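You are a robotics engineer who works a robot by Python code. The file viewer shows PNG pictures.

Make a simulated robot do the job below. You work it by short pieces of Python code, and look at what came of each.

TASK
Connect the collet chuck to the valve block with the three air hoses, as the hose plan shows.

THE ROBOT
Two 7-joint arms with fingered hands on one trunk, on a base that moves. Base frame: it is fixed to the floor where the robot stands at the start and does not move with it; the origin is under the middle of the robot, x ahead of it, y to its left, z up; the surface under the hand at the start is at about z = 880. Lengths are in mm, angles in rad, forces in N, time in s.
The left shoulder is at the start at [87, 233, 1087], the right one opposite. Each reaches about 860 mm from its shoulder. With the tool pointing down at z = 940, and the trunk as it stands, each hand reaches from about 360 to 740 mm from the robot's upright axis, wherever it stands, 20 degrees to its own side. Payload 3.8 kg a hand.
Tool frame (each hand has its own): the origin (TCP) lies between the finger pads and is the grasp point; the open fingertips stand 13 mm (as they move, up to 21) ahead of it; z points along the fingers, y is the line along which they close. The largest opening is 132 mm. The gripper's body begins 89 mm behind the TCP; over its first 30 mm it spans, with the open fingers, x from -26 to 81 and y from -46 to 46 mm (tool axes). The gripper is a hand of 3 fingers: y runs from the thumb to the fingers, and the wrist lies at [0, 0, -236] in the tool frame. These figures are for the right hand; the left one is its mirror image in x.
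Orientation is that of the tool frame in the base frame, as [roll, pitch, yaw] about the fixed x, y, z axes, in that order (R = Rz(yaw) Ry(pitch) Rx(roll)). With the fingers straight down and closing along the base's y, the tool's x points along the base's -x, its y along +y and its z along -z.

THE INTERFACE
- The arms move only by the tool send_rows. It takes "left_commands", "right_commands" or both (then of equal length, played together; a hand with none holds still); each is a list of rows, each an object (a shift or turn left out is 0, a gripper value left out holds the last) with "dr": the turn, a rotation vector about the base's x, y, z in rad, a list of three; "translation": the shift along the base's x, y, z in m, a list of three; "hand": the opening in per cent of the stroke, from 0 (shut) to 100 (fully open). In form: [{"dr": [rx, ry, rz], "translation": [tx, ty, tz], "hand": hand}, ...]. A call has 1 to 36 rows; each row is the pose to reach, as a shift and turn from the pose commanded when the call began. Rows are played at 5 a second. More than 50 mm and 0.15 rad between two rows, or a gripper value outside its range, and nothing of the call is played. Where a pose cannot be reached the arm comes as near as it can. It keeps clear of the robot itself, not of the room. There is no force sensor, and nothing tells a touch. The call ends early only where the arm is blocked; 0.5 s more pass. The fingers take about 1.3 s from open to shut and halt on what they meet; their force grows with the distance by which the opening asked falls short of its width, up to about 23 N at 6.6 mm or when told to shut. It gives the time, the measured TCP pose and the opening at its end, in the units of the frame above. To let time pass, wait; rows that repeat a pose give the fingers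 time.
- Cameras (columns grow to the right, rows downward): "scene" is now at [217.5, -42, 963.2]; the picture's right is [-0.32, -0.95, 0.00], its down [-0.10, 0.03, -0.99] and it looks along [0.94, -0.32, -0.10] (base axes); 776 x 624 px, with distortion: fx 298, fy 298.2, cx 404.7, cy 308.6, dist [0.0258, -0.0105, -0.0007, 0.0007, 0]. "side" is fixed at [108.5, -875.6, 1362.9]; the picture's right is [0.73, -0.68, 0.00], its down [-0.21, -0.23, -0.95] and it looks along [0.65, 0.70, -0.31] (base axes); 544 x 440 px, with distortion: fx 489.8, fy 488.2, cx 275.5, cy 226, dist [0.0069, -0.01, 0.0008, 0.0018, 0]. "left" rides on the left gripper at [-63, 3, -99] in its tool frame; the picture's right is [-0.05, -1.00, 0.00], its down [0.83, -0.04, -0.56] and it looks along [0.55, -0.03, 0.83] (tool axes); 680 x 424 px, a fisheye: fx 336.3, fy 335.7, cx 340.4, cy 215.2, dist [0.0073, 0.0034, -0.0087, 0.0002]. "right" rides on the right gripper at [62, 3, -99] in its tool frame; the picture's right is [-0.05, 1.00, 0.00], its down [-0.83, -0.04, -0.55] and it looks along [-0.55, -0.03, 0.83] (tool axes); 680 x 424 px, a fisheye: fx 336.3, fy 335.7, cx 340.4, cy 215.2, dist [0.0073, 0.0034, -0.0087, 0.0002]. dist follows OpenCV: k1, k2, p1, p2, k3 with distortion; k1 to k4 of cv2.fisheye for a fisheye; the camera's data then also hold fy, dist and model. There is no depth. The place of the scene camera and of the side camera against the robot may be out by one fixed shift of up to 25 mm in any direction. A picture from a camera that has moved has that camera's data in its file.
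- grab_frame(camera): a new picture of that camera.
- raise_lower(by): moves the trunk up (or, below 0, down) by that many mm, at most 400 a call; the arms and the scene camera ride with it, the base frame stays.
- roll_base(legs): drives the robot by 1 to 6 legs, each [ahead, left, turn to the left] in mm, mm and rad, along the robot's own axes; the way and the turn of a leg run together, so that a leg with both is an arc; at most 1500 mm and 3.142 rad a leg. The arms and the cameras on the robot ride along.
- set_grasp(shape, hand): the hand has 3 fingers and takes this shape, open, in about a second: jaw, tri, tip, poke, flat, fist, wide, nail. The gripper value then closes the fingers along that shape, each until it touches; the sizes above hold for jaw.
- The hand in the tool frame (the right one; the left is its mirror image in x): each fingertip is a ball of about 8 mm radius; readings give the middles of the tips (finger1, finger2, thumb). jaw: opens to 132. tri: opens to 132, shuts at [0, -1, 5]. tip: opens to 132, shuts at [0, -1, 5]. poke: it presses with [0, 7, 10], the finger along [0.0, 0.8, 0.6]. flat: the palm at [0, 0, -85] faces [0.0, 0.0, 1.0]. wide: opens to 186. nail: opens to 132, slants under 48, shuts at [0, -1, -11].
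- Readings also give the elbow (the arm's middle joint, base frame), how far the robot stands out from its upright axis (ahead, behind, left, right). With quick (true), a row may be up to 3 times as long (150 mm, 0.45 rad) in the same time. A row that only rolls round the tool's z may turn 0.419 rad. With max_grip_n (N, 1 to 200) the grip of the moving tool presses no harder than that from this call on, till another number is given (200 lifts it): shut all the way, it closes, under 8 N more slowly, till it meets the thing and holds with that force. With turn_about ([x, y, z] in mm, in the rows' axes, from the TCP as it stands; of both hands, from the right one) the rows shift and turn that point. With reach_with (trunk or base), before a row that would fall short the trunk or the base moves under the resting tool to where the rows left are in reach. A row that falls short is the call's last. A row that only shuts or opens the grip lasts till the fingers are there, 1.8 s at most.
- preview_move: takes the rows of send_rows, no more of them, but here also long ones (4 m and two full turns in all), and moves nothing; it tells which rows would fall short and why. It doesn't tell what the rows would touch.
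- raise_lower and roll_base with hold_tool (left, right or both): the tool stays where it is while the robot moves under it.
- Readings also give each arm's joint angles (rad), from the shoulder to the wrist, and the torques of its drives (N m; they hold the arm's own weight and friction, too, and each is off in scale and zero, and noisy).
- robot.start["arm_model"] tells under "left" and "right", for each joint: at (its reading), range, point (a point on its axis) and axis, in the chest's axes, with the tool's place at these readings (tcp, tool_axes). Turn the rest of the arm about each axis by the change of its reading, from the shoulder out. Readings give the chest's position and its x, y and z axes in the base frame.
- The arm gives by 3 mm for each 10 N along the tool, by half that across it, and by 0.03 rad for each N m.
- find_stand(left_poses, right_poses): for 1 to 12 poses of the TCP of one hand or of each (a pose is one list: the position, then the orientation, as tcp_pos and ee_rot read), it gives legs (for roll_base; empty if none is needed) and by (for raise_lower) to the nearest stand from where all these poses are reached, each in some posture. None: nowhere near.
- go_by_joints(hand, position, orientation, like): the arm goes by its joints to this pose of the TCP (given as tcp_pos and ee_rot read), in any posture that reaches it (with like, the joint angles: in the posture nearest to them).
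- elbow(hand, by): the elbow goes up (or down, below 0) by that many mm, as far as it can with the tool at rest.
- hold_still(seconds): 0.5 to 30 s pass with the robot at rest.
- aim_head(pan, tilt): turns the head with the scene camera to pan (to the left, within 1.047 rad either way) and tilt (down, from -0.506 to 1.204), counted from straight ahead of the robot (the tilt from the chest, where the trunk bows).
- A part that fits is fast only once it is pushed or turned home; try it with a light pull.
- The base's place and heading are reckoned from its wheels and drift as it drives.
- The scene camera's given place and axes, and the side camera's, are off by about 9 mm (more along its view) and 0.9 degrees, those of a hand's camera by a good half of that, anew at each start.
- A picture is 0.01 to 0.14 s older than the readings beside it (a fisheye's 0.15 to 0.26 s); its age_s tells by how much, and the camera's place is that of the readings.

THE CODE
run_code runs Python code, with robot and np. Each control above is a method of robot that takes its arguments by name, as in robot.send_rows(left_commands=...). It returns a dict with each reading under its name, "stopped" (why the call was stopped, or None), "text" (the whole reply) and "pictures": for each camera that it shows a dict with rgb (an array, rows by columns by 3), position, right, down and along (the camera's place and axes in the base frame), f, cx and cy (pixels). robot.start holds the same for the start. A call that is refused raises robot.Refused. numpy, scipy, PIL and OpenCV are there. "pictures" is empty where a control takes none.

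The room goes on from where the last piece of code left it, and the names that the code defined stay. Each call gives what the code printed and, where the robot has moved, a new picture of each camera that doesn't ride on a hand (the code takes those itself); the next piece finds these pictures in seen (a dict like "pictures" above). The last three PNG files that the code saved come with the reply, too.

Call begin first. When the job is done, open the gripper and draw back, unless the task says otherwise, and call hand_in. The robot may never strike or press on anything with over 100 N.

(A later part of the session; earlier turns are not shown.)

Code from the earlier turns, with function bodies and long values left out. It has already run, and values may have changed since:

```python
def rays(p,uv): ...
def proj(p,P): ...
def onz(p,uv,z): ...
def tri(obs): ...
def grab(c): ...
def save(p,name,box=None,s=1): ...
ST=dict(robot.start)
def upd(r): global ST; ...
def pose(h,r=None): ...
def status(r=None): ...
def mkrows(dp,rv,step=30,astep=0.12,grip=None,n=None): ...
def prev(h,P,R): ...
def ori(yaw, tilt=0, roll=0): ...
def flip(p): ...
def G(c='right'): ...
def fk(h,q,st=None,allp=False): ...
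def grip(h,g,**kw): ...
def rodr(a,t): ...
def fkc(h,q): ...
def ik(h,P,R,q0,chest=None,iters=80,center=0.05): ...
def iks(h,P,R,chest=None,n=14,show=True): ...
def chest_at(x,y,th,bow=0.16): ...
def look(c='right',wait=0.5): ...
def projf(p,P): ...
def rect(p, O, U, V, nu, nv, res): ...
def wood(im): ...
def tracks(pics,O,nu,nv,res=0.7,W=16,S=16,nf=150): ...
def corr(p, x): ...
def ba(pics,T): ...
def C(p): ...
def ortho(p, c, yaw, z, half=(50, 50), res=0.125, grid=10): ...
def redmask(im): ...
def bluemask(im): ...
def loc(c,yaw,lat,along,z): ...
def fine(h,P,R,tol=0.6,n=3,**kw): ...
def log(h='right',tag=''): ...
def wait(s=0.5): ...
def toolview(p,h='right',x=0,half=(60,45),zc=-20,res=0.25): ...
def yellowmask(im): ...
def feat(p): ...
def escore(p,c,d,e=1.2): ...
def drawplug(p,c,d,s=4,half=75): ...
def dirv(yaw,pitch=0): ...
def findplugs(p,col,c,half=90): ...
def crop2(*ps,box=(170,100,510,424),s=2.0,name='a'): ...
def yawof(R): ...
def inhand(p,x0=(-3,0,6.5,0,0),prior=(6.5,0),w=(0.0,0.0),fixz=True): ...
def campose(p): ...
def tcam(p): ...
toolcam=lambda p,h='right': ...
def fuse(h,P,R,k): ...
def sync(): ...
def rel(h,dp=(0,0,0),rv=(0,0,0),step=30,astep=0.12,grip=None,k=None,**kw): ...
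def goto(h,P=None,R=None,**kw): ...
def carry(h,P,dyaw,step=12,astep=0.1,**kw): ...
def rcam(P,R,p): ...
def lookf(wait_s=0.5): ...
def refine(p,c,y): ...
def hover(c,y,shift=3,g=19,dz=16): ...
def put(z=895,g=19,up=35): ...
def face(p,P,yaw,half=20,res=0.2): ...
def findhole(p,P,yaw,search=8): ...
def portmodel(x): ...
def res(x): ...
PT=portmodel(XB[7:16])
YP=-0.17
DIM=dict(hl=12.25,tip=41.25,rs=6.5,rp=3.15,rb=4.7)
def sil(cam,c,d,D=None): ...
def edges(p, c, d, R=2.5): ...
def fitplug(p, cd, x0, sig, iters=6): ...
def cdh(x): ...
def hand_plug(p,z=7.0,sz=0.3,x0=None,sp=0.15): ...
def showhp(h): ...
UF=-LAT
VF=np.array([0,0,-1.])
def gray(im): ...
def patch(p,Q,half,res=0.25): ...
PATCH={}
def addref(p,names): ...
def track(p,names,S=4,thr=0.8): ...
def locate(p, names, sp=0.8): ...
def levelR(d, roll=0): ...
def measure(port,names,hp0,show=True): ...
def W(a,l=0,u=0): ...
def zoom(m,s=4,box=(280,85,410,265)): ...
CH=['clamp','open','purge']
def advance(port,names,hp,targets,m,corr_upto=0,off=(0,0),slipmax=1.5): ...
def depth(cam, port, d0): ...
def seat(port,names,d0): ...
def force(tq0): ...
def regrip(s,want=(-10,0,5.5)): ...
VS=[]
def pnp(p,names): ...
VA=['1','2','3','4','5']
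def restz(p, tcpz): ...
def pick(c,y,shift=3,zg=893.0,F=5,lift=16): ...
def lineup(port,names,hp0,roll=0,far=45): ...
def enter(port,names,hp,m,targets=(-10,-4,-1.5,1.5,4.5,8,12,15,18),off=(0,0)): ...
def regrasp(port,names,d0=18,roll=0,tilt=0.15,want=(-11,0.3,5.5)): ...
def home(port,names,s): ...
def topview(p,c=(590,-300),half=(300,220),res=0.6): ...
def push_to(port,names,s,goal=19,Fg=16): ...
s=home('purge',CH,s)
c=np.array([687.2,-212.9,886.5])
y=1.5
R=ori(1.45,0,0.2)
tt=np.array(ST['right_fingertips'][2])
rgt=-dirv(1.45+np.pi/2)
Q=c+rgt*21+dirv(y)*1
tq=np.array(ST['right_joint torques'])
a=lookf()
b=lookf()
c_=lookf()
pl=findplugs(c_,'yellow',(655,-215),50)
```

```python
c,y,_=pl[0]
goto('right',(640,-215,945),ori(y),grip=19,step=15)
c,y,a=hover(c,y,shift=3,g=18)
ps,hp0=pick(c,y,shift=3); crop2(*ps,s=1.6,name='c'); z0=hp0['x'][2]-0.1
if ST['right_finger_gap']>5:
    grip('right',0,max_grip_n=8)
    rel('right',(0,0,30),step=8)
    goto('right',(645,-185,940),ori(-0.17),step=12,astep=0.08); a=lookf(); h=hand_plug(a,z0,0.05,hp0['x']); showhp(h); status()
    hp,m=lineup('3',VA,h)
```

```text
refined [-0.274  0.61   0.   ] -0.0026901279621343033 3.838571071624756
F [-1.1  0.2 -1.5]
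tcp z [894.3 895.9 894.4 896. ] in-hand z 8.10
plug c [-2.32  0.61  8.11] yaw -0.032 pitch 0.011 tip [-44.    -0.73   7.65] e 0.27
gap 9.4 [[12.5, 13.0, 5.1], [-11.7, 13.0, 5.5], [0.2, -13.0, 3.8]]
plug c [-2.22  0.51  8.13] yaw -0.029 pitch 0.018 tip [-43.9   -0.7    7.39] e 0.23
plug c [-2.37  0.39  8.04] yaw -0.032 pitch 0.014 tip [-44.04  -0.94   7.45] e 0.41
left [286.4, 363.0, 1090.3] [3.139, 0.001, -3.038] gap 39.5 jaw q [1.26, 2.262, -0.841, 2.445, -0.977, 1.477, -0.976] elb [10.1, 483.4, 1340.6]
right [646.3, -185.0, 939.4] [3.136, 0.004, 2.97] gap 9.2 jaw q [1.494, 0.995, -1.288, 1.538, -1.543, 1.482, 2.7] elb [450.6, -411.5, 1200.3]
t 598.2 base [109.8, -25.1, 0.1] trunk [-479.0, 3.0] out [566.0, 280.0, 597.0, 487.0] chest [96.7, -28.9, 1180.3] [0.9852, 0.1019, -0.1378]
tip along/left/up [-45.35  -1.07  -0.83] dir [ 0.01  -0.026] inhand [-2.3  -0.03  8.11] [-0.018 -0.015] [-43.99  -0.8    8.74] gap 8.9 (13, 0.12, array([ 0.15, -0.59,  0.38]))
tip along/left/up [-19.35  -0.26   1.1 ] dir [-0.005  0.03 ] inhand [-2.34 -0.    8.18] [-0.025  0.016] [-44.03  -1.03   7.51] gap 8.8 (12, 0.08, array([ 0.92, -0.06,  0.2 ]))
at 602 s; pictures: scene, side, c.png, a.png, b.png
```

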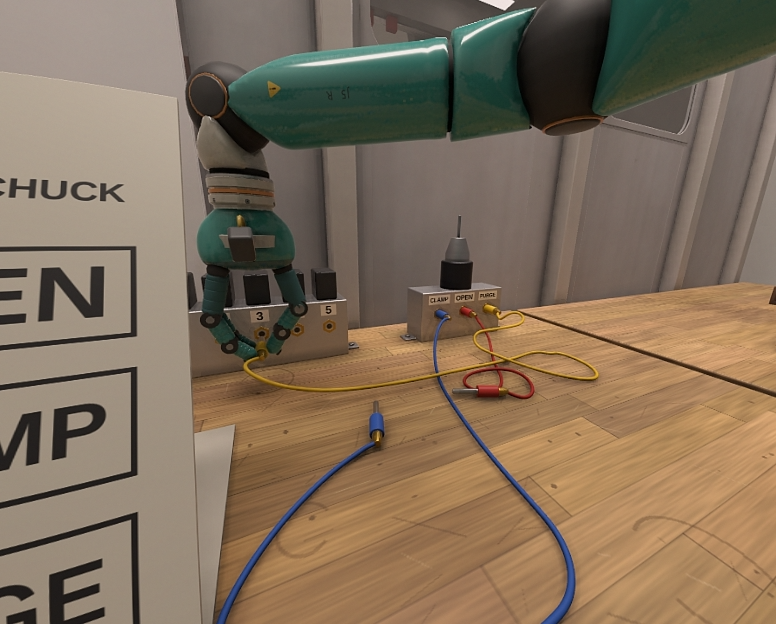

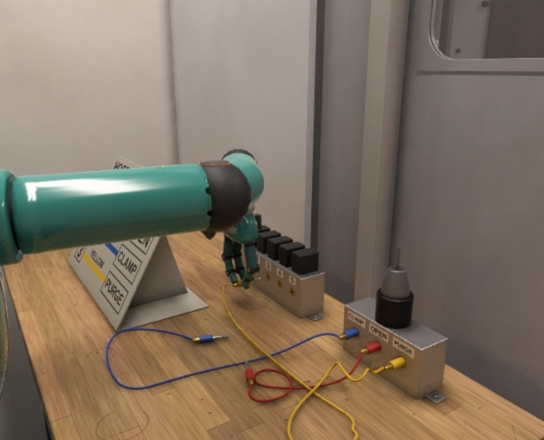

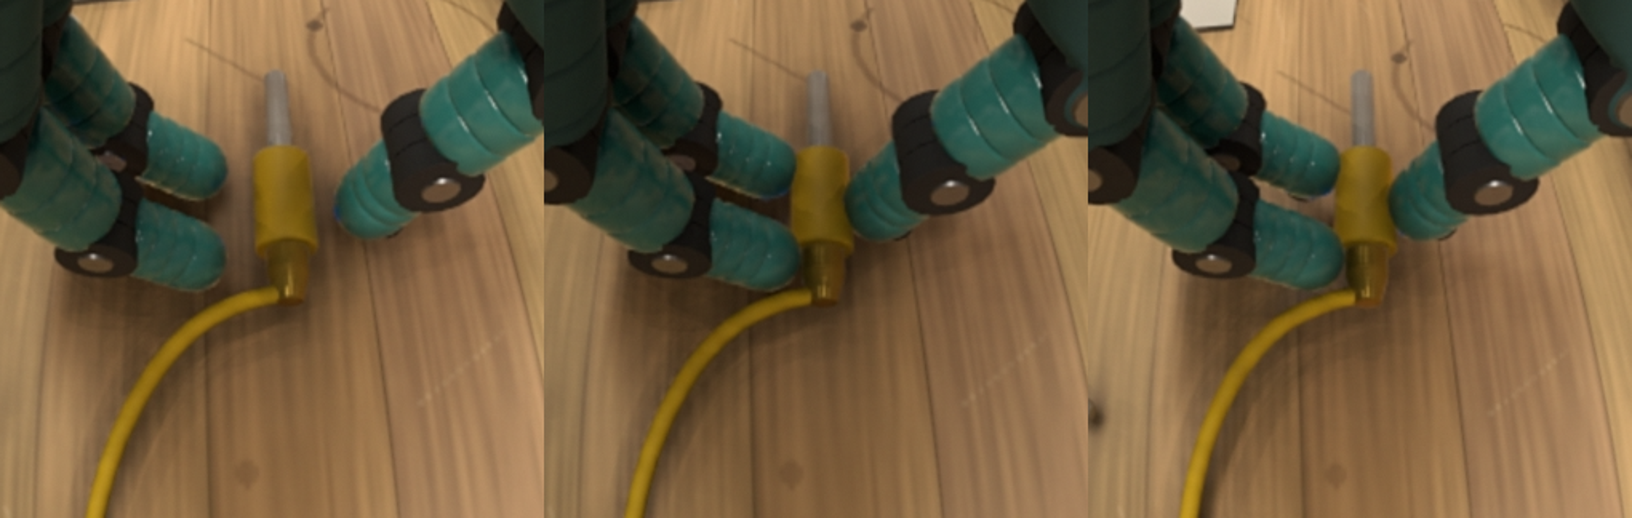

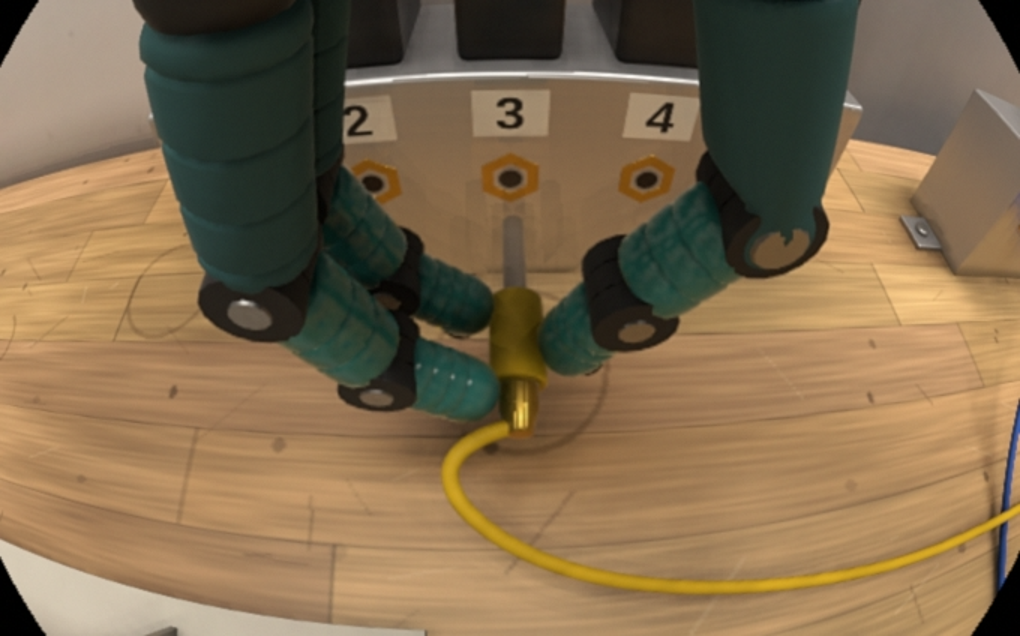

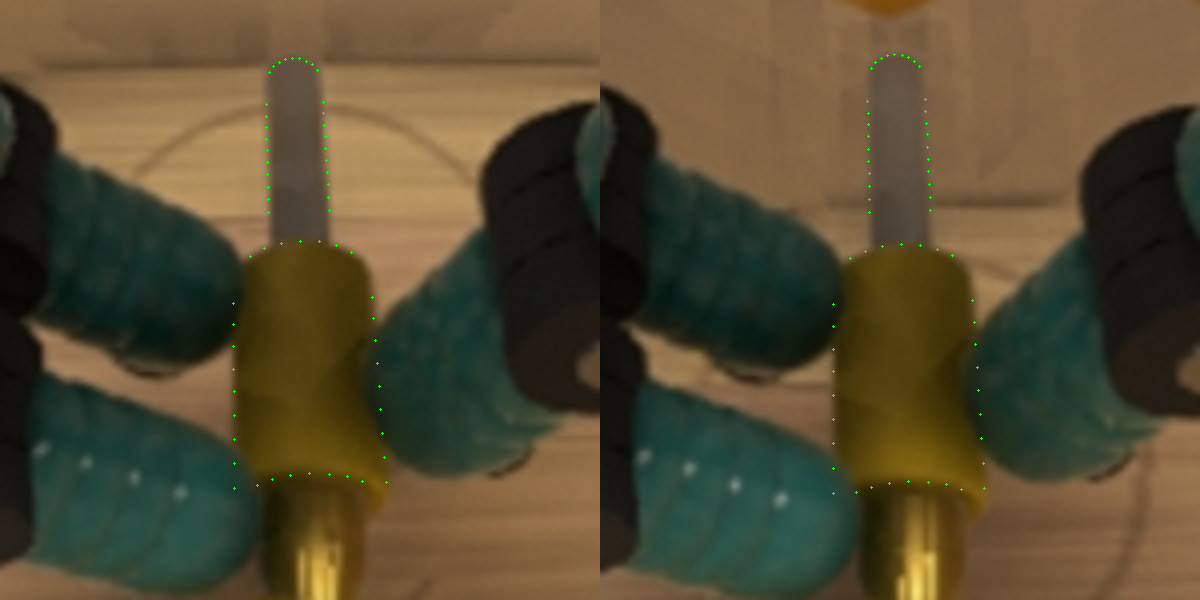

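```python
hp=hand_plug(m['p'],8.05,0.05,m['h']['x']); showhp(hp)
R=levelR(hp['d']); goto('right',PT['3']-W(16)-R.apply(hp['tip']),R,step=3); m=measure('3',VA,hp)
ms=enter('3',VA,hp,m)
```

```text
plug c [-2.26 -0.    8.05] yaw -0.025 pitch 0.015 tip [-43.94  -1.03   7.44] e 0.27
tip along/left/up [-15.82   0.69   0.68] dir [-0.001  0.003] inhand [-2.27  0.01  8.12] [-0.026  0.017] [-43.95  -1.09   7.39] gap 8.8 (12, 0.16, array([ 0.16, -0.01,  0.53]))
t -10 tip [-8.93  0.68  0.35] F [0. 0. 0.] slip [-0.   0.   0.1] dang [0.    0.002] gap 8.7 8
t -4 tip [-4.89 -0.02 -1.12] F [0. 0. 0.] slip [0.1 0.1 0.1] dang [ 0.005 -0.017] gap 8.7 7
t -1.5 tip [-1.44 -0.2   0.1 ] F [-0.1 -0.   0.1] slip [ 0.1 -0.   0.1] dang [ 0.01  -0.006] gap 8.7 4
t 1.5 tip [ 1.21 -0.31 -0.07] F [ 0.5 -0.2  0. ] slip [-0.5 -0.   0.1] dang [0.011 0.071] gap 8.7 4
t 4.5 tip [ 4.36 -0.67  0.21] F [ 0.1 -0.4 -0. ] slip [ 0.2  0.1 -0. ] dang [ 0.012 -0.001] gap 8.7 2
t 8 tip [ 8.39 -0.39  0.18] F [-0.2 -0.2  0. ] slip [0.1 0.  0. ] dang [-0.     0.003] gap 8.7 1
t 12 tip [10.83 -0.04 -0.19] F [ 2.7 -0.4 -0.4] slip [ 0.7  0.2 -0.1] dang [-0.012 -0.038] gap 9.2 1
t 15 tip [15.22  0.69 -1.03] F [ 3.7  0.4 -0.8] slip [ 0.3 -0.2  0. ] dang [-0.02   0.036] gap 9.3 2
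t 18 tip [17.12  0.55 -0.64] F [ 3.7 -0.1 -0.4] slip [ 0.3 -0.1  0.1] dang [-0.017  0.04 ] gap 9.3 2
at 617 s; pictures: scene, side, a.png
```

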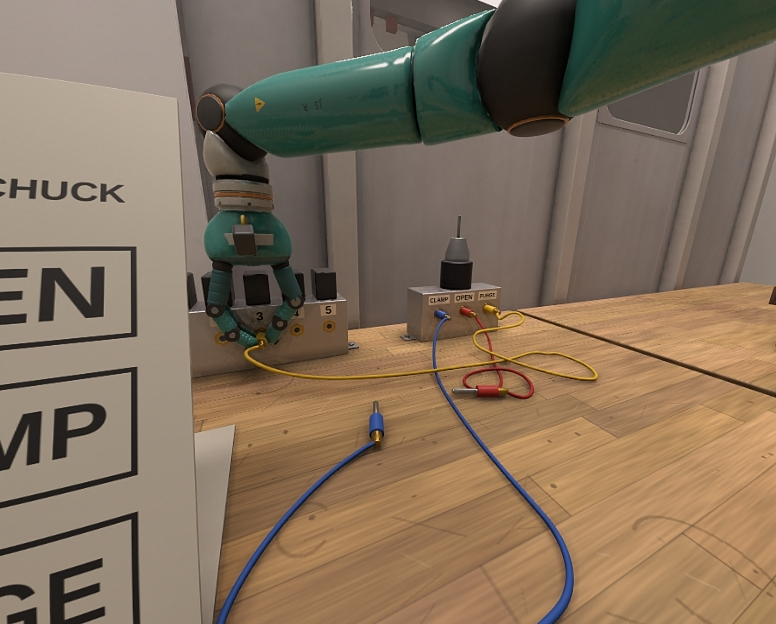

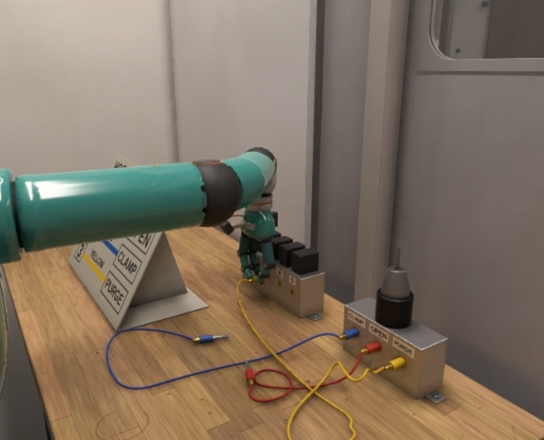

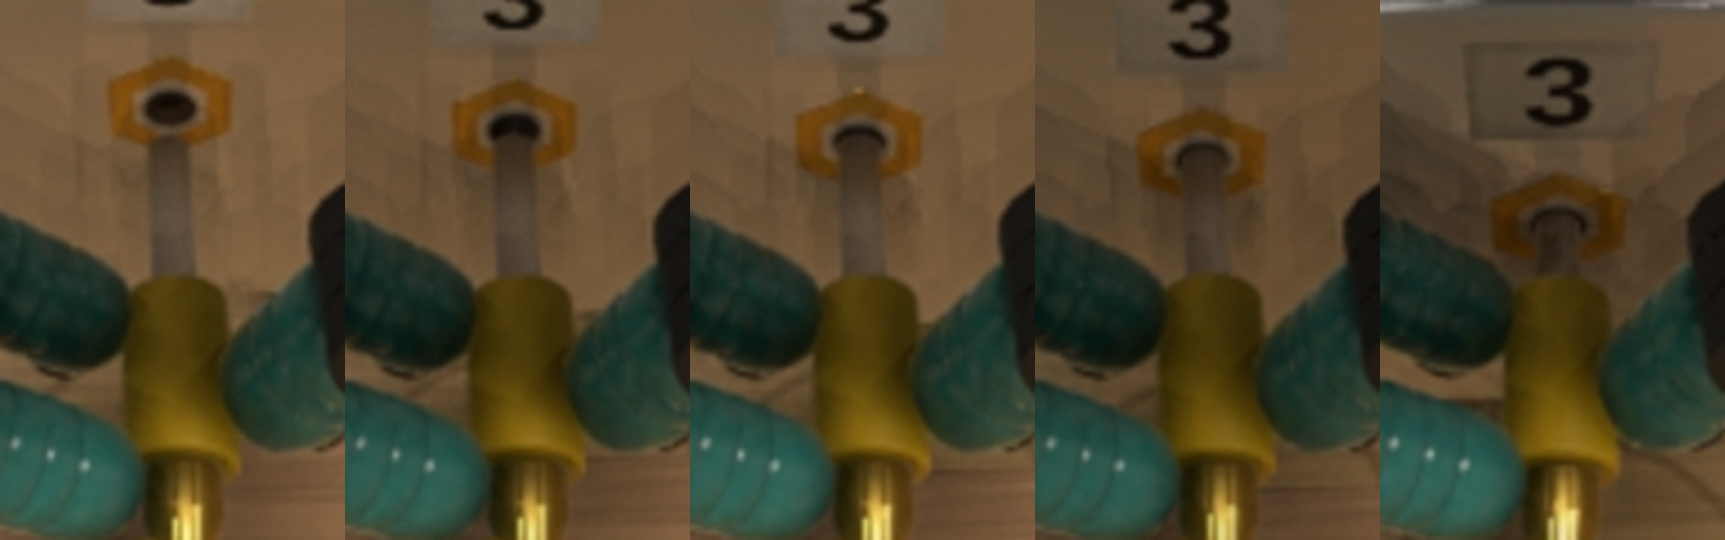

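```python
v0,v1=pnp(VS[0],VA),pnp(VS[1],VA)
for k in VA:
    p=v0 if k in '345' else v1
    for u,v,h in [(0,-21,6),(0,-24,5),(0,-18,5)]:
        Q=PT[k]+u*UF+v*VF; PATCH[k].append((Q,h,patch(p,Q,h)))
s=regrasp('3',VA,17)
if 14<s['dep']<22 and abs(s['ch'][1])<2: s=home('3',VA,s)
```

```text
pnp 4 [-0.716 -0.197 -0.647] [0.063 0.108 0.13  0.166]
pnp 5 [ 0.168 -0.533  0.129] [0.169 0.099 0.054 0.049 0.04 ]
depth 16.46 yaw 0.000 pitch 0.014 sleeve in tool [-1.54 -0.18  9.35] gap 20.6 tq [13.21, 4.9, 5.37, -0.07, 0.1, 0.0] (5, 0.05, array([ 0.66, -0.98,  0.97]))
depth 16.60 yaw 0.014 pitch 0.006 sleeve in tool [-10.78   1.35   4.82] gap 20.9 tq [11.95, 3.91, 5.94, -0.34, 0.14, 0.03] (12, 0.06, array([ 0.14, -0.77,  0.5 ]))
depth 16.93 yaw 0.019 pitch 0.006 sleeve in tool [-11.2   -1.41   5.99] gap 20.8 tq [12.31, 5.02, 6.21, -0.32, 0.0, -0.07] (12, 0.09, array([0.32, 0.16, 0.63]))
depth 17.06 yaw 0.052 pitch 0.005 sleeve in tool [-11.36  -2.73   6.33] gap 8.0 tq [11.79, 5.18, 5.59, -0.76, -0.28, 0.27] (11, 0.11, array([0.51, 0.36, 0.87]))
depth 17.84 yaw 0.034 pitch 0.001 sleeve in tool [-11.68  -1.92   5.69] gap 8.5 tq [12.97, 6.07, 6.17, -1.28, -1.2, -0.36] (10, 0.19, array([-0.98, -0.17,  0.2 ]))
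    F [ 5.  -1.  -0.2]
depth 18.17 yaw 0.037 pitch 0.003 sleeve in tool [-11.43  -1.84   5.48] gap 8.5 tq [13.5, 7.03, 6.39, -2.03, -2.13, -0.61] (10, 0.16, array([-2.  , -0.07, -0.05]))
    F [ 8.8 -1.7 -0. ]
depth 19.69 yaw 0.033 pitch -0.000 sleeve in tool [-11.57  -1.94   5.97] gap 8.5 tq [13.77, 7.49, 6.61, -2.73, -2.59, -0.97] (9, 0.13, array([-2.29,  0.13,  0.46]))
    F [11.3 -1.3 -0.3]
depth 22.75 yaw 0.030 pitch -0.000 sleeve in tool [-10.98  -1.94   5.01] gap 8.6 tq [13.7, 7.4, 6.24, -2.61, -2.63, -0.94] (8, 0.14, array([-0.67, -0.33, -0.25]))
    F [11.4 -1.5 -0.8]
depth 25.50 yaw 0.032 pitch 0.005 sleeve in tool [-11.39  -1.9    5.77] gap 8.5 tq [13.98, 8.01, 6.36, -2.7, -2.87, -0.88] (10, 0.15, array([-0.34, -0.49,  0.46]))
    F [12.  -2.3 -0.1]
depth 27.51 yaw 0.021 pitch -0.001 sleeve in tool [-11.22  -1.84   5.73] gap 8.6 tq [14.26, 8.58, 6.79, -2.86, -3.01, -1.0] (10, 0.1, array([-0.25, -0.58,  0.48]))
    F [12.7 -2.3  0.8]
depth 29.83 yaw 0.062 pitch -0.008 sleeve in tool [-11.03  -1.92   5.24] gap 8.6 tq [13.94, 7.59, 6.31, -2.46, -2.44, -0.99] (10, 0.09, array([ 0.  , -0.66, -0.19]))
    F [10.8 -1.4 -0.3]
depth 30.12 yaw 0.048 pitch -0.014 sleeve in tool [-10.55  -1.92   4.81] gap 8.6 tq [14.02, 8.01, 6.45, -2.95, -3.14, -1.44] (10, 0.09, array([-1.14, -0.35, -0.55]))
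    F [14.3 -1.1 -1.1]
depth 30.09 yaw 0.033 pitch -0.013 sleeve in tool [-10.22  -1.83   4.66] gap 8.6 tq [14.52, 9.24, 6.5, -3.68, -4.04, -1.74] (11, 0.09, array([-2.37, -0.1 , -0.67]))
    F [18.1 -1.9 -1. ]
pushed to 30.091575716107165 [18.127 -1.927 -1.04 ]
depth 30.38 yaw 0.055 pitch -0.008 sleeve in tool [-11.71  -1.75   5.48] gap 8.5 tq [11.74, 3.76, 5.45, 0.81, 1.13, 0.78] (10, 0.09, array([0.77, 0.28, 0.58]))
pull [-5.9 -0.8  0.1]
depth 30.66 yaw 0.047 pitch -0.010 sleeve in tool [-11.99  -1.86   4.74] gap 21.9 tq [12.49, 4.41, 6.11, -0.23, -0.02, -0.05] (6, 0.08, array([-0.56,  0.33, -0.6 ]))
at 645 s; pictures: scene, side, a.png
```

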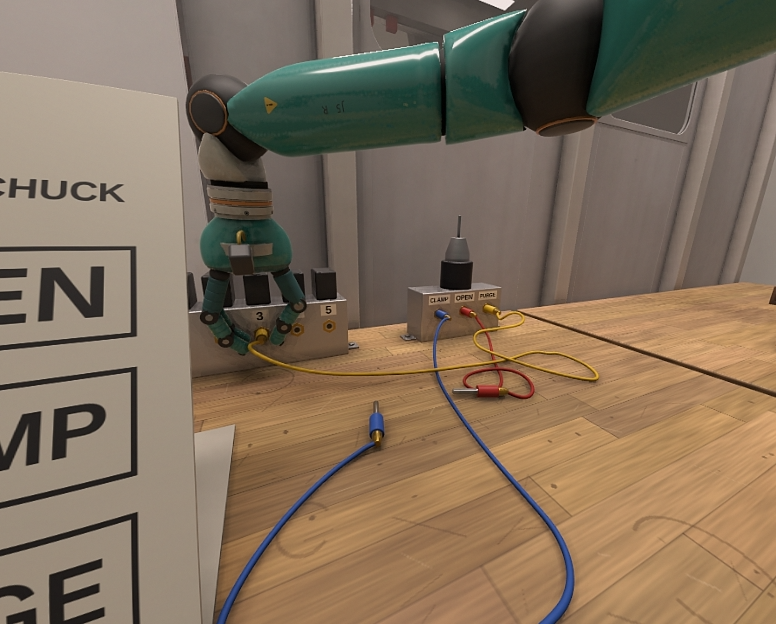

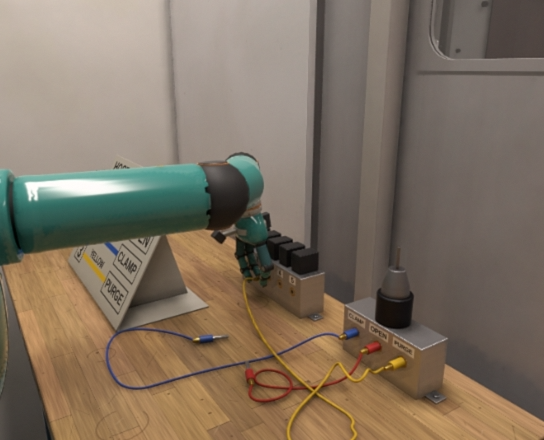

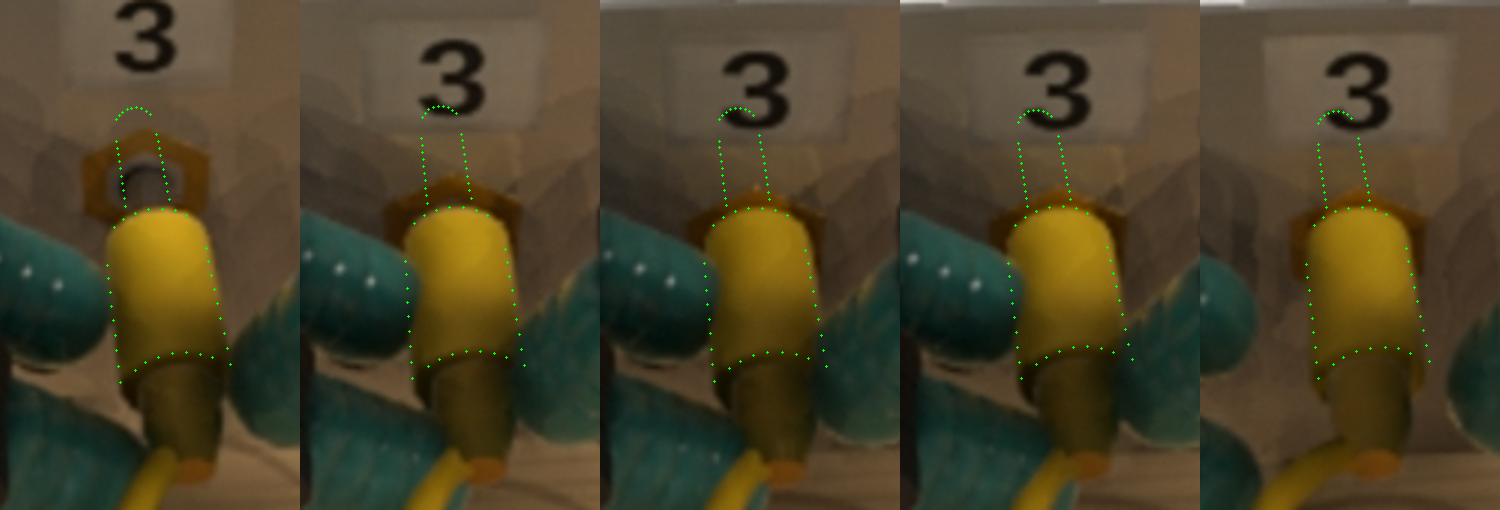

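```python
rel('right',W(-8,0,35),step=6)
goto('right',(650,-280,1010),ori(0.6,0.2),grip=100,step=20)
goto('right',(640,-300,1060),ori(1.7,0.95),step=20); a=lookf()
goto('right',(520,-300,1080),ori(1.3,0.95),step=20); b=lookf()
save(np.vstack([a['rgb'],b['rgb']]),'a',s=1.5); status()
```

```text
left [287.6, 362.9, 1090.2] [3.139, 0.001, -3.038] gap 39.5 jaw q [1.253, 2.253, -0.843, 2.445, -0.984, 1.477, -0.97] elb [14.1, 482.0, 1341.6]
right [522.8, -297.6, 1081.1] [3.138, 0.946, -1.837] gap 129.9 jaw q [0.67, 2.033, -0.775, 1.99, -0.195, 0.866, 0.061] elb [198.5, -558.1, 1313.7]
t 653.9 base [109.8, -25.1, 0.1] trunk [-479.0, 3.0] out [465.0, 280.0, 598.0, 609.0] chest [95.8, -28.1, 1181.5] [0.9861, 0.102, -0.1314]
at 654 s; pictures: scene, side, a.png
```

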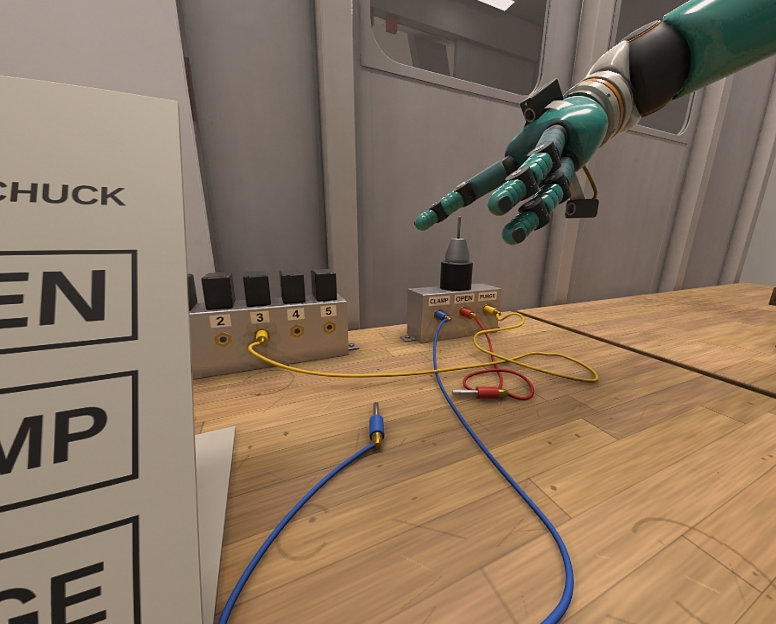

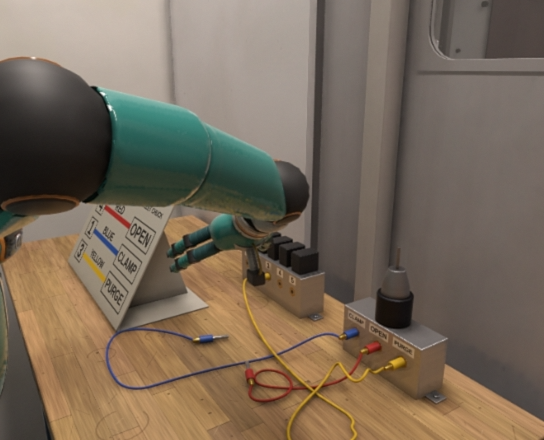

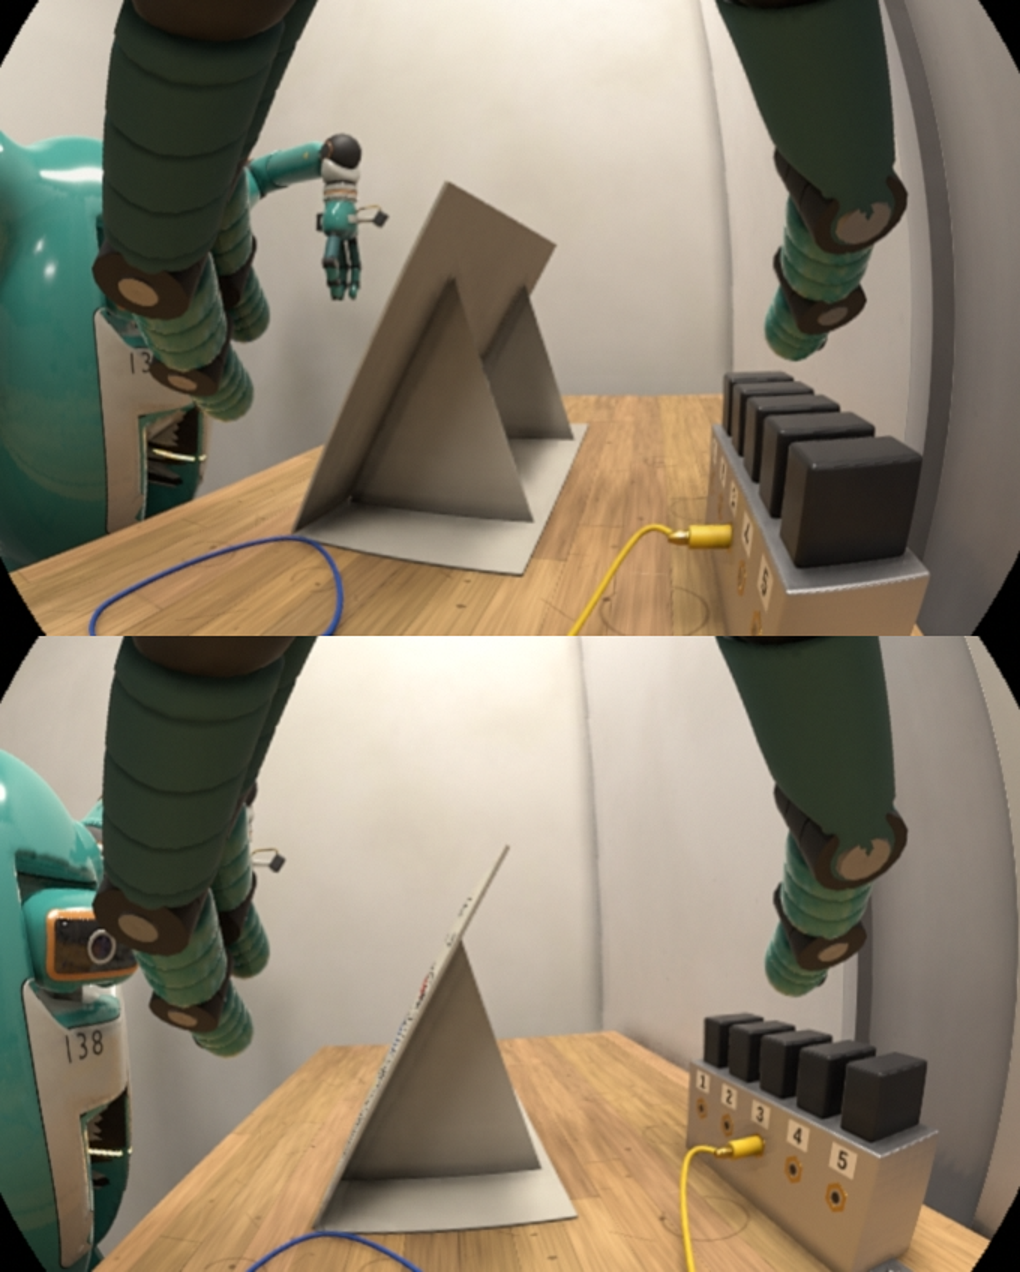

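```python
BT,e=tri([(a,np.array((447,182))/1.5),(b,np.array((508,210))/1.5)]); print('corner',BT,e)
SA,e=tri([(a,np.array((455,279))/1.5),(b,np.array((462,304))/1.5)]); print('support apex',SA,e)
BB,e=tri([(a,np.array((294,530))/1.5),(b,np.array((313,594))/1.5)]); print('bottom',BB,e)
uu,vv=np.meshgrid(np.linspace(0,1,40),np.linspace(0,420,50)); BP=BB+uu.reshape(-1,1)*(BT-BB)+vv.reshape(-1,1)*dirv(1.416)
BP=np.vstack([BP,[SA+(np.array([623.5,-25,881])-SA)*t for t in np.linspace(0,1,30)]])
def segd(A,B,P=BP):
    d=B-A; t=np.clip((P-A)@d/(d@d),0,1); return np.linalg.norm(P-A-t[:,None]*d,axis=1).min()
def clear(P,R,q=None):
    if q is None: q,e,m,pts=ik('right',P,R,[1.6,0.7,-1.45,1.1,-1.3,1.3,2.5],center=0.0)
    else: e=0; m=0; pts=fk('right',q,allp=True)[2]
    T_=lambda v:P+R.apply(v)
    return dict(e=round(e,1),m=round(m,2),q4=round(q[3],2),fore=round(segd(pts[3],pts[5])-50),hand=round(segd(T_([0,0,-236]),T_([0,0,-90]))-50),cam=round(segd(T_([72,3,-112]),T_([0,0,-125]))-25),upper=round(segd(pts[1],pts[3])-65))
for roll in (0,0.2,0.35,0.5):
    for tilt,back in [(0,88),(0,25),(0.15,35),(0.15,20)]:
        R=ori(YP,tilt,roll); print(roll,tilt,back,clear(PT['1']-W(back)-R.apply([0,0,7]),R))
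goto('right',(530,-270,1000),ori(0.6,0.2),step=20); goto('right',(530,-225,950),ori(0.1),grip=40)
a=lookf(); DIM['rb']=4.7; pl=findplugs(a,'blue',(540,-222),50); print(pl); status(); save(a,'a',s=1.3)
```

```text
corner [ 580.129 -106.113 1142.999] [array([ 0.006, -0.107]), array([-0.015,  0.107])]
support apex [ 566.018  -21.185 1083.803] [array([-0.029,  0.288]), array([ 0.029, -0.293])]
bottom [432.269 -80.587 884.153] [array([-0.365,  1.299]), array([ 0.054, -1.525])]
0 0 88 {'e': np.float64(0.0), 'm': np.float64(0.28), 'q4': np.float64(1.18), 'fore': 10, 'hand': 33, 'cam': 6, 'upper': 152}
0 0 25 {'e': np.float64(0.0), 'm': np.float64(0.56), 'q4': np.float64(0.7), 'fore': 19, 'hand': 96, 'cam': 64, 'upper': 103}
0 0.15 35 {'e': np.float64(0.0), 'm': np.float64(0.32), 'q4': np.float64(1.08), 'fore': 15, 'hand': 52, 'cam': 36, 'upper': 143}
0 0.15 20 {'e': np.float64(0.0), 'm': np.float64(0.39), 'q4': np.float64(0.97), 'fore': 18, 'hand': 67, 'cam': 50, 'upper': 132}
0.2 0 88 {'e': np.float64(0.0), 'm': np.float64(0.3), 'q4': np.float64(1.33), 'fore': 22, 'hand': 32, 'cam': 22, 'upper': 195}
0.2 0 25 {'e': np.float64(0.0), 'm': np.float64(0.56), 'q4': np.float64(0.92), 'fore': 50, 'hand': 95, 'cam': 71, 'upper': 149}
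0.2 0.15 35 {'e': np.float64(0.0), 'm': np.float64(0.31), 'q4': np.float64(1.23), 'fore': 31, 'hand': 51, 'cam': 44, 'upper': 184}
0.2 0.15 20 {'e': np.float64(0.0), 'm': np.float64(0.37), 'q4': np.float64(1.14), 'fore': 38, 'hand': 66, 'cam': 57, 'upper': 175}
0.35 0 88 {'e': np.float64(0.0), 'm': np.float64(0.34), 'q4': np.float64(1.41), 'fore': 33, 'hand': 33, 'cam': 34, 'upper': 224}
0.35 0 25 {'e': np.float64(0.0), 'm': np.float64(0.59), 'q4': np.float64(1.03), 'fore': 70, 'hand': 95, 'cam': 78, 'upper': 180}
0.35 0.15 35 {'e': np.float64(0.0), 'm': np.float64(0.33), 'q4': np.float64(1.32), 'fore': 44, 'hand': 51, 'cam': 53, 'upper': 214}
0.35 0.15 20 {'e': np.float64(0.0), 'm': np.float64(0.4), 'q4': np.float64(1.23), 'fore': 54, 'hand': 66, 'cam': 64, 'upper': 204}
0.5 0 88 {'e': np.float64(0.0), 'm': np.float64(0.41), 'q4': np.float64(1.47), 'fore': 47, 'hand': 44, 'cam': 38, 'upper': 251}
0.5 0 25 {'e': np.float64(0.0), 'm': np.float64(0.65), 'q4': np.float64(1.1), 'fore': 90, 'hand': 102, 'cam': 87, 'upper': 208}
0.5 0.15 35 {'e': np.float64(0.0), 'm': np.float64(0.38), 'q4': np.float64(1.38), 'fore': 60, 'hand': 61, 'cam': 62, 'upper': 240}
0.5 0.15 20 {'e': np.float64(0.0), 'm': np.float64(0.45), 'q4': np.float64(1.29), 'fore': 71, 'hand': 74, 'cam': 72, 'upper': 230}
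[(array([ 537.393, -221.956,  886.5  ]), np.float64(-0.4888349832328913), np.float64(4.322669982910156))]
left [287.6, 362.8, 1090.2] [3.139, 0.001, -3.037] gap 39.5 jaw q [1.264, 2.269, -0.84, 2.447, -0.974, 1.477, -0.979] elb [11.8, 485.1, 1338.4]
right [528.5, -226.0, 950.1] [-3.14, -0.003, -3.033] gap 50.0 jaw q [1.093, 1.166, -0.796, 2.063, -1.649, 1.728, 2.648] elb [390.1, -489.3, 1143.5]
t 658.1 base [109.8, -25.1, 0.1] trunk [-479.0, 3.0] out [444.0, 280.0, 596.0, 557.0] chest [97.0, -28.1, 1180.2] [0.9845, 0.1018, -0.1426]
at 658 s; pictures: scene, side, a.png
```

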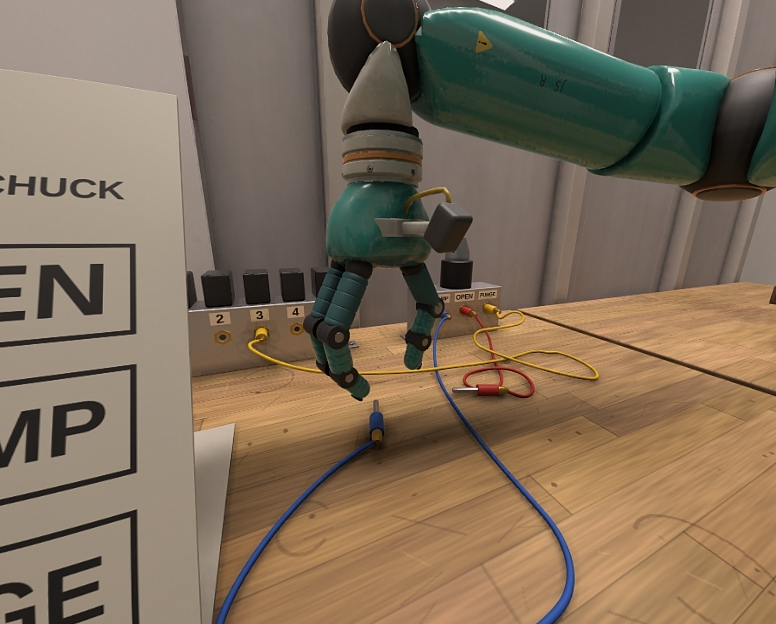

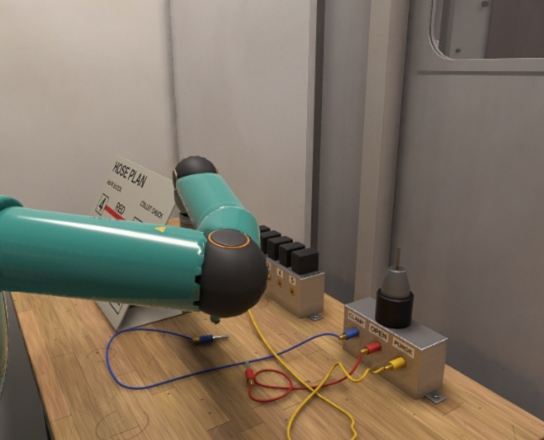

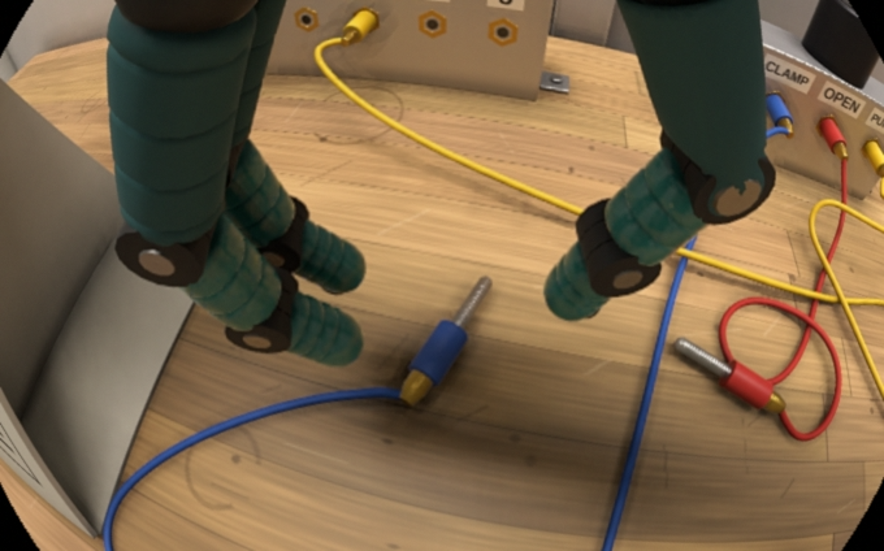

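```python
c,y,_=pl[0]
upd(robot.elbow(hand='right',by=70)); sync()
for yy in (-0.2,-0.3,-0.4,-0.49): print(yy,prev('right',(535,-221,895),ori(yy)).split('\n')[0][:200])
status()
```

```text
-0.2 every row is in reach
-0.3 every row is in reach
-0.4 every row is in reach
-0.49 right hand would fall short: row 5 (row 5: joint 6, 7 at its end (1 is at the shoulder); short by 8.0 mm and 0.087 rad; another posture of the arm reaches the last pose; with reach_with the robot look
left [286.7, 364.0, 1091.3] [3.137, 0.001, -3.038] gap 39.5 jaw q [1.26, 2.262, -0.841, 2.445, -0.977, 1.477, -0.976] elb [11.8, 485.1, 1338.4]
right [528.4, -226.2, 950.1] [-3.14, -0.003, -3.033] gap 51.9 jaw q [1.408, 1.295, -1.232, 2.072, -1.529, 1.463, 2.651] elb [391.0, -487.6, 1217.8]
t 659.3 base [109.8, -25.1, 0.1] trunk [-479.0, 3.0] out [444.0, 280.0, 597.0, 557.0] chest [96.8, -28.9, 1180.8] [0.9852, 0.1019, -0.1376]
at 659 s; pictures: scene, side
```

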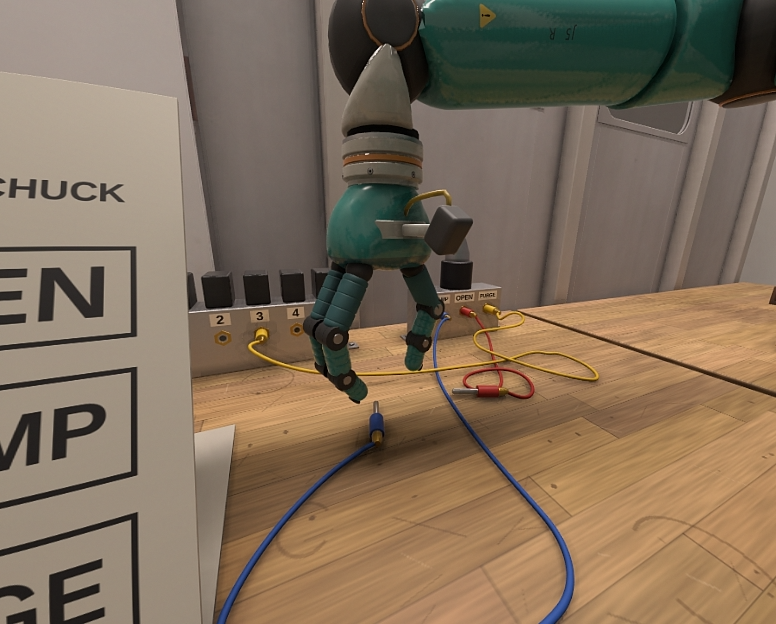

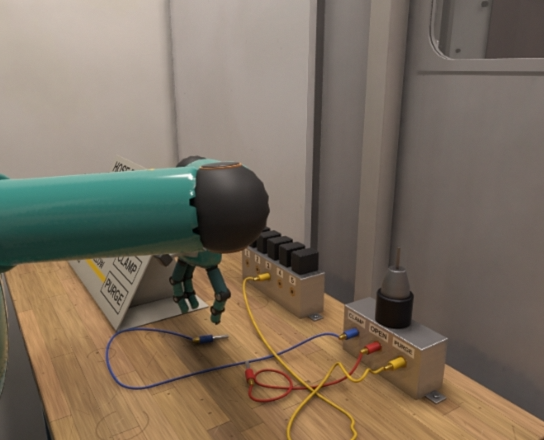

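```python
yh=-0.29
P=c-1*dirv(yh); P[2]=909; goto('right',P,ori(yh),step=15,grip=19); a=lookf(); c,y,sc=refine(a,c,y); print(c,y,sc)
ps,hp0=pick(c,yh,shift=1.5); crop2(*ps,s=1.6); status()
```

```text
[ 537.601 -222.965  886.5  ] -0.48480275920786997 3.8852908611297607
F [ 0.7 -0.2 -3.5]
tcp z [894.1 895.4 895.5 895.6] in-hand z 8.19
plug c [ 0.36 -0.68  8.19] yaw -0.120 pitch 0.004 tip [-41.05  -5.66   8.03] e 0.21
gap 9.6 [[11.8, 13.4, 5.2], [-11.9, 11.0, 4.9], [-0.1, -15.0, 4.3]]
plug c [ 0.55 -0.67  8.31] yaw -0.110 pitch -0.007 tip [-40.9   -5.25   8.62] e 0.33
left [286.7, 364.1, 1091.2] [3.139, 0.001, -3.037] gap 39.5 jaw q [1.258, 2.26, -0.841, 2.445, -0.979, 1.477, -0.974] elb [15.0, 481.4, 1342.2]
right [538.4, -222.2, 908.9] [3.142, 0.002, 2.848] gap 9.6 jaw q [0.949, 1.051, -0.723, 2.007, -1.803, 1.763, 2.993] elb [385.5, -475.4, 1095.5]
t 667.4 base [109.8, -25.1, 0.1] trunk [-479.0, 3.0] out [454.0, 280.0, 597.0, 549.0] chest [96.7, -28.8, 1180.9] [0.9854, 0.1019, -0.1366]
at 667 s; pictures: scene, side, a.png
```

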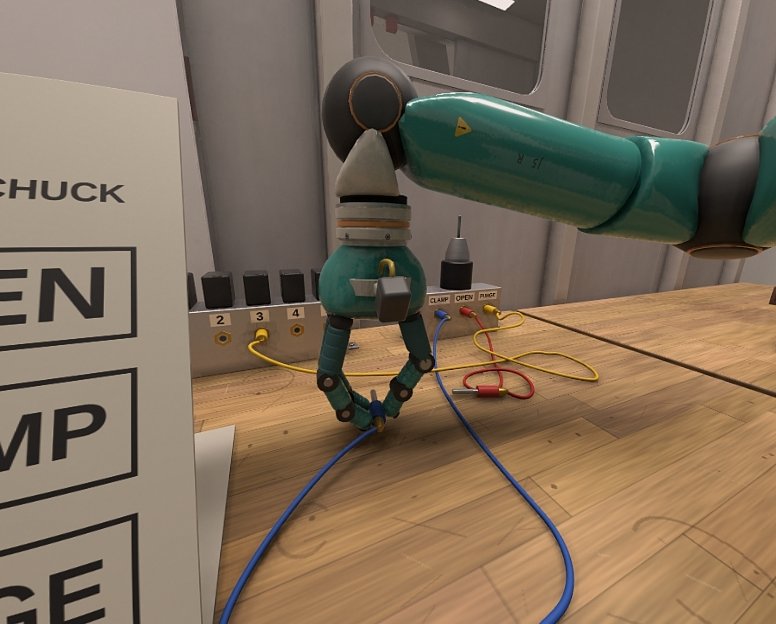

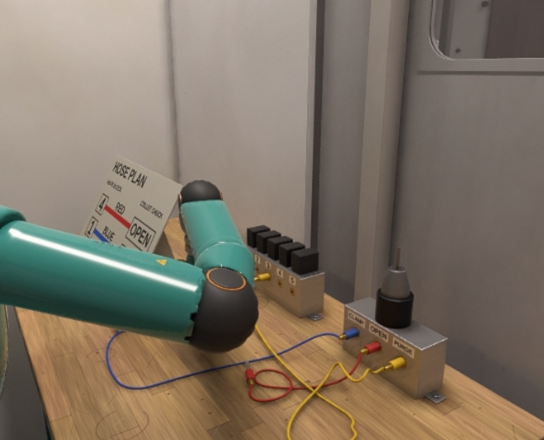

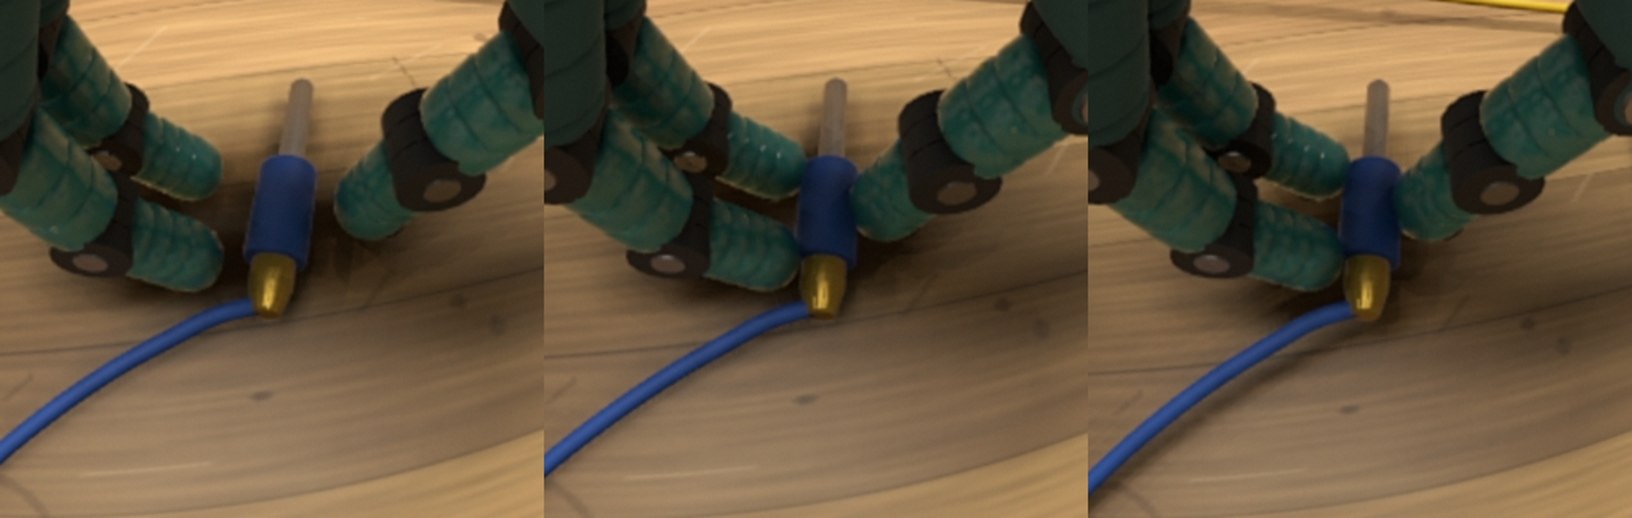

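```python
goto('right',(582,-195,909),ori(0.1),step=8,astep=0.08)
upd(robot.elbow(hand='right',by=90)); sync()
put(z=895.5,up=16); a=lookf(); pl=findplugs(a,'blue',(582,-195),40); print(pl); status(); save(a,'b',s=1.3)
```

```text
[(array([ 581.57 , -196.183,  886.5  ]), np.float64(-0.07277202543028949), np.float64(3.7113044261932373))]
left [286.7, 364.0, 1091.1] [3.139, -0.001, -3.038] gap 39.5 jaw q [1.253, 2.255, -0.843, 2.445, -0.983, 1.477, -0.972] elb [12.3, 482.1, 1337.5]
right [583.3, -197.0, 912.2] [-3.14, -0.004, -3.037] gap 23.2 jaw q [1.384, 1.1, -1.265, 1.815, -1.606, 1.447, 2.581] elb [428.6, -448.1, 1186.2]
t 675.3 base [109.8, -25.1, 0.1] trunk [-479.0, 3.0] out [502.0, 280.0, 598.0, 520.0] chest [95.7, -29.3, 1181.9] [0.986, 0.102, -0.132]
at 675 s; pictures: scene, side, b.png
```

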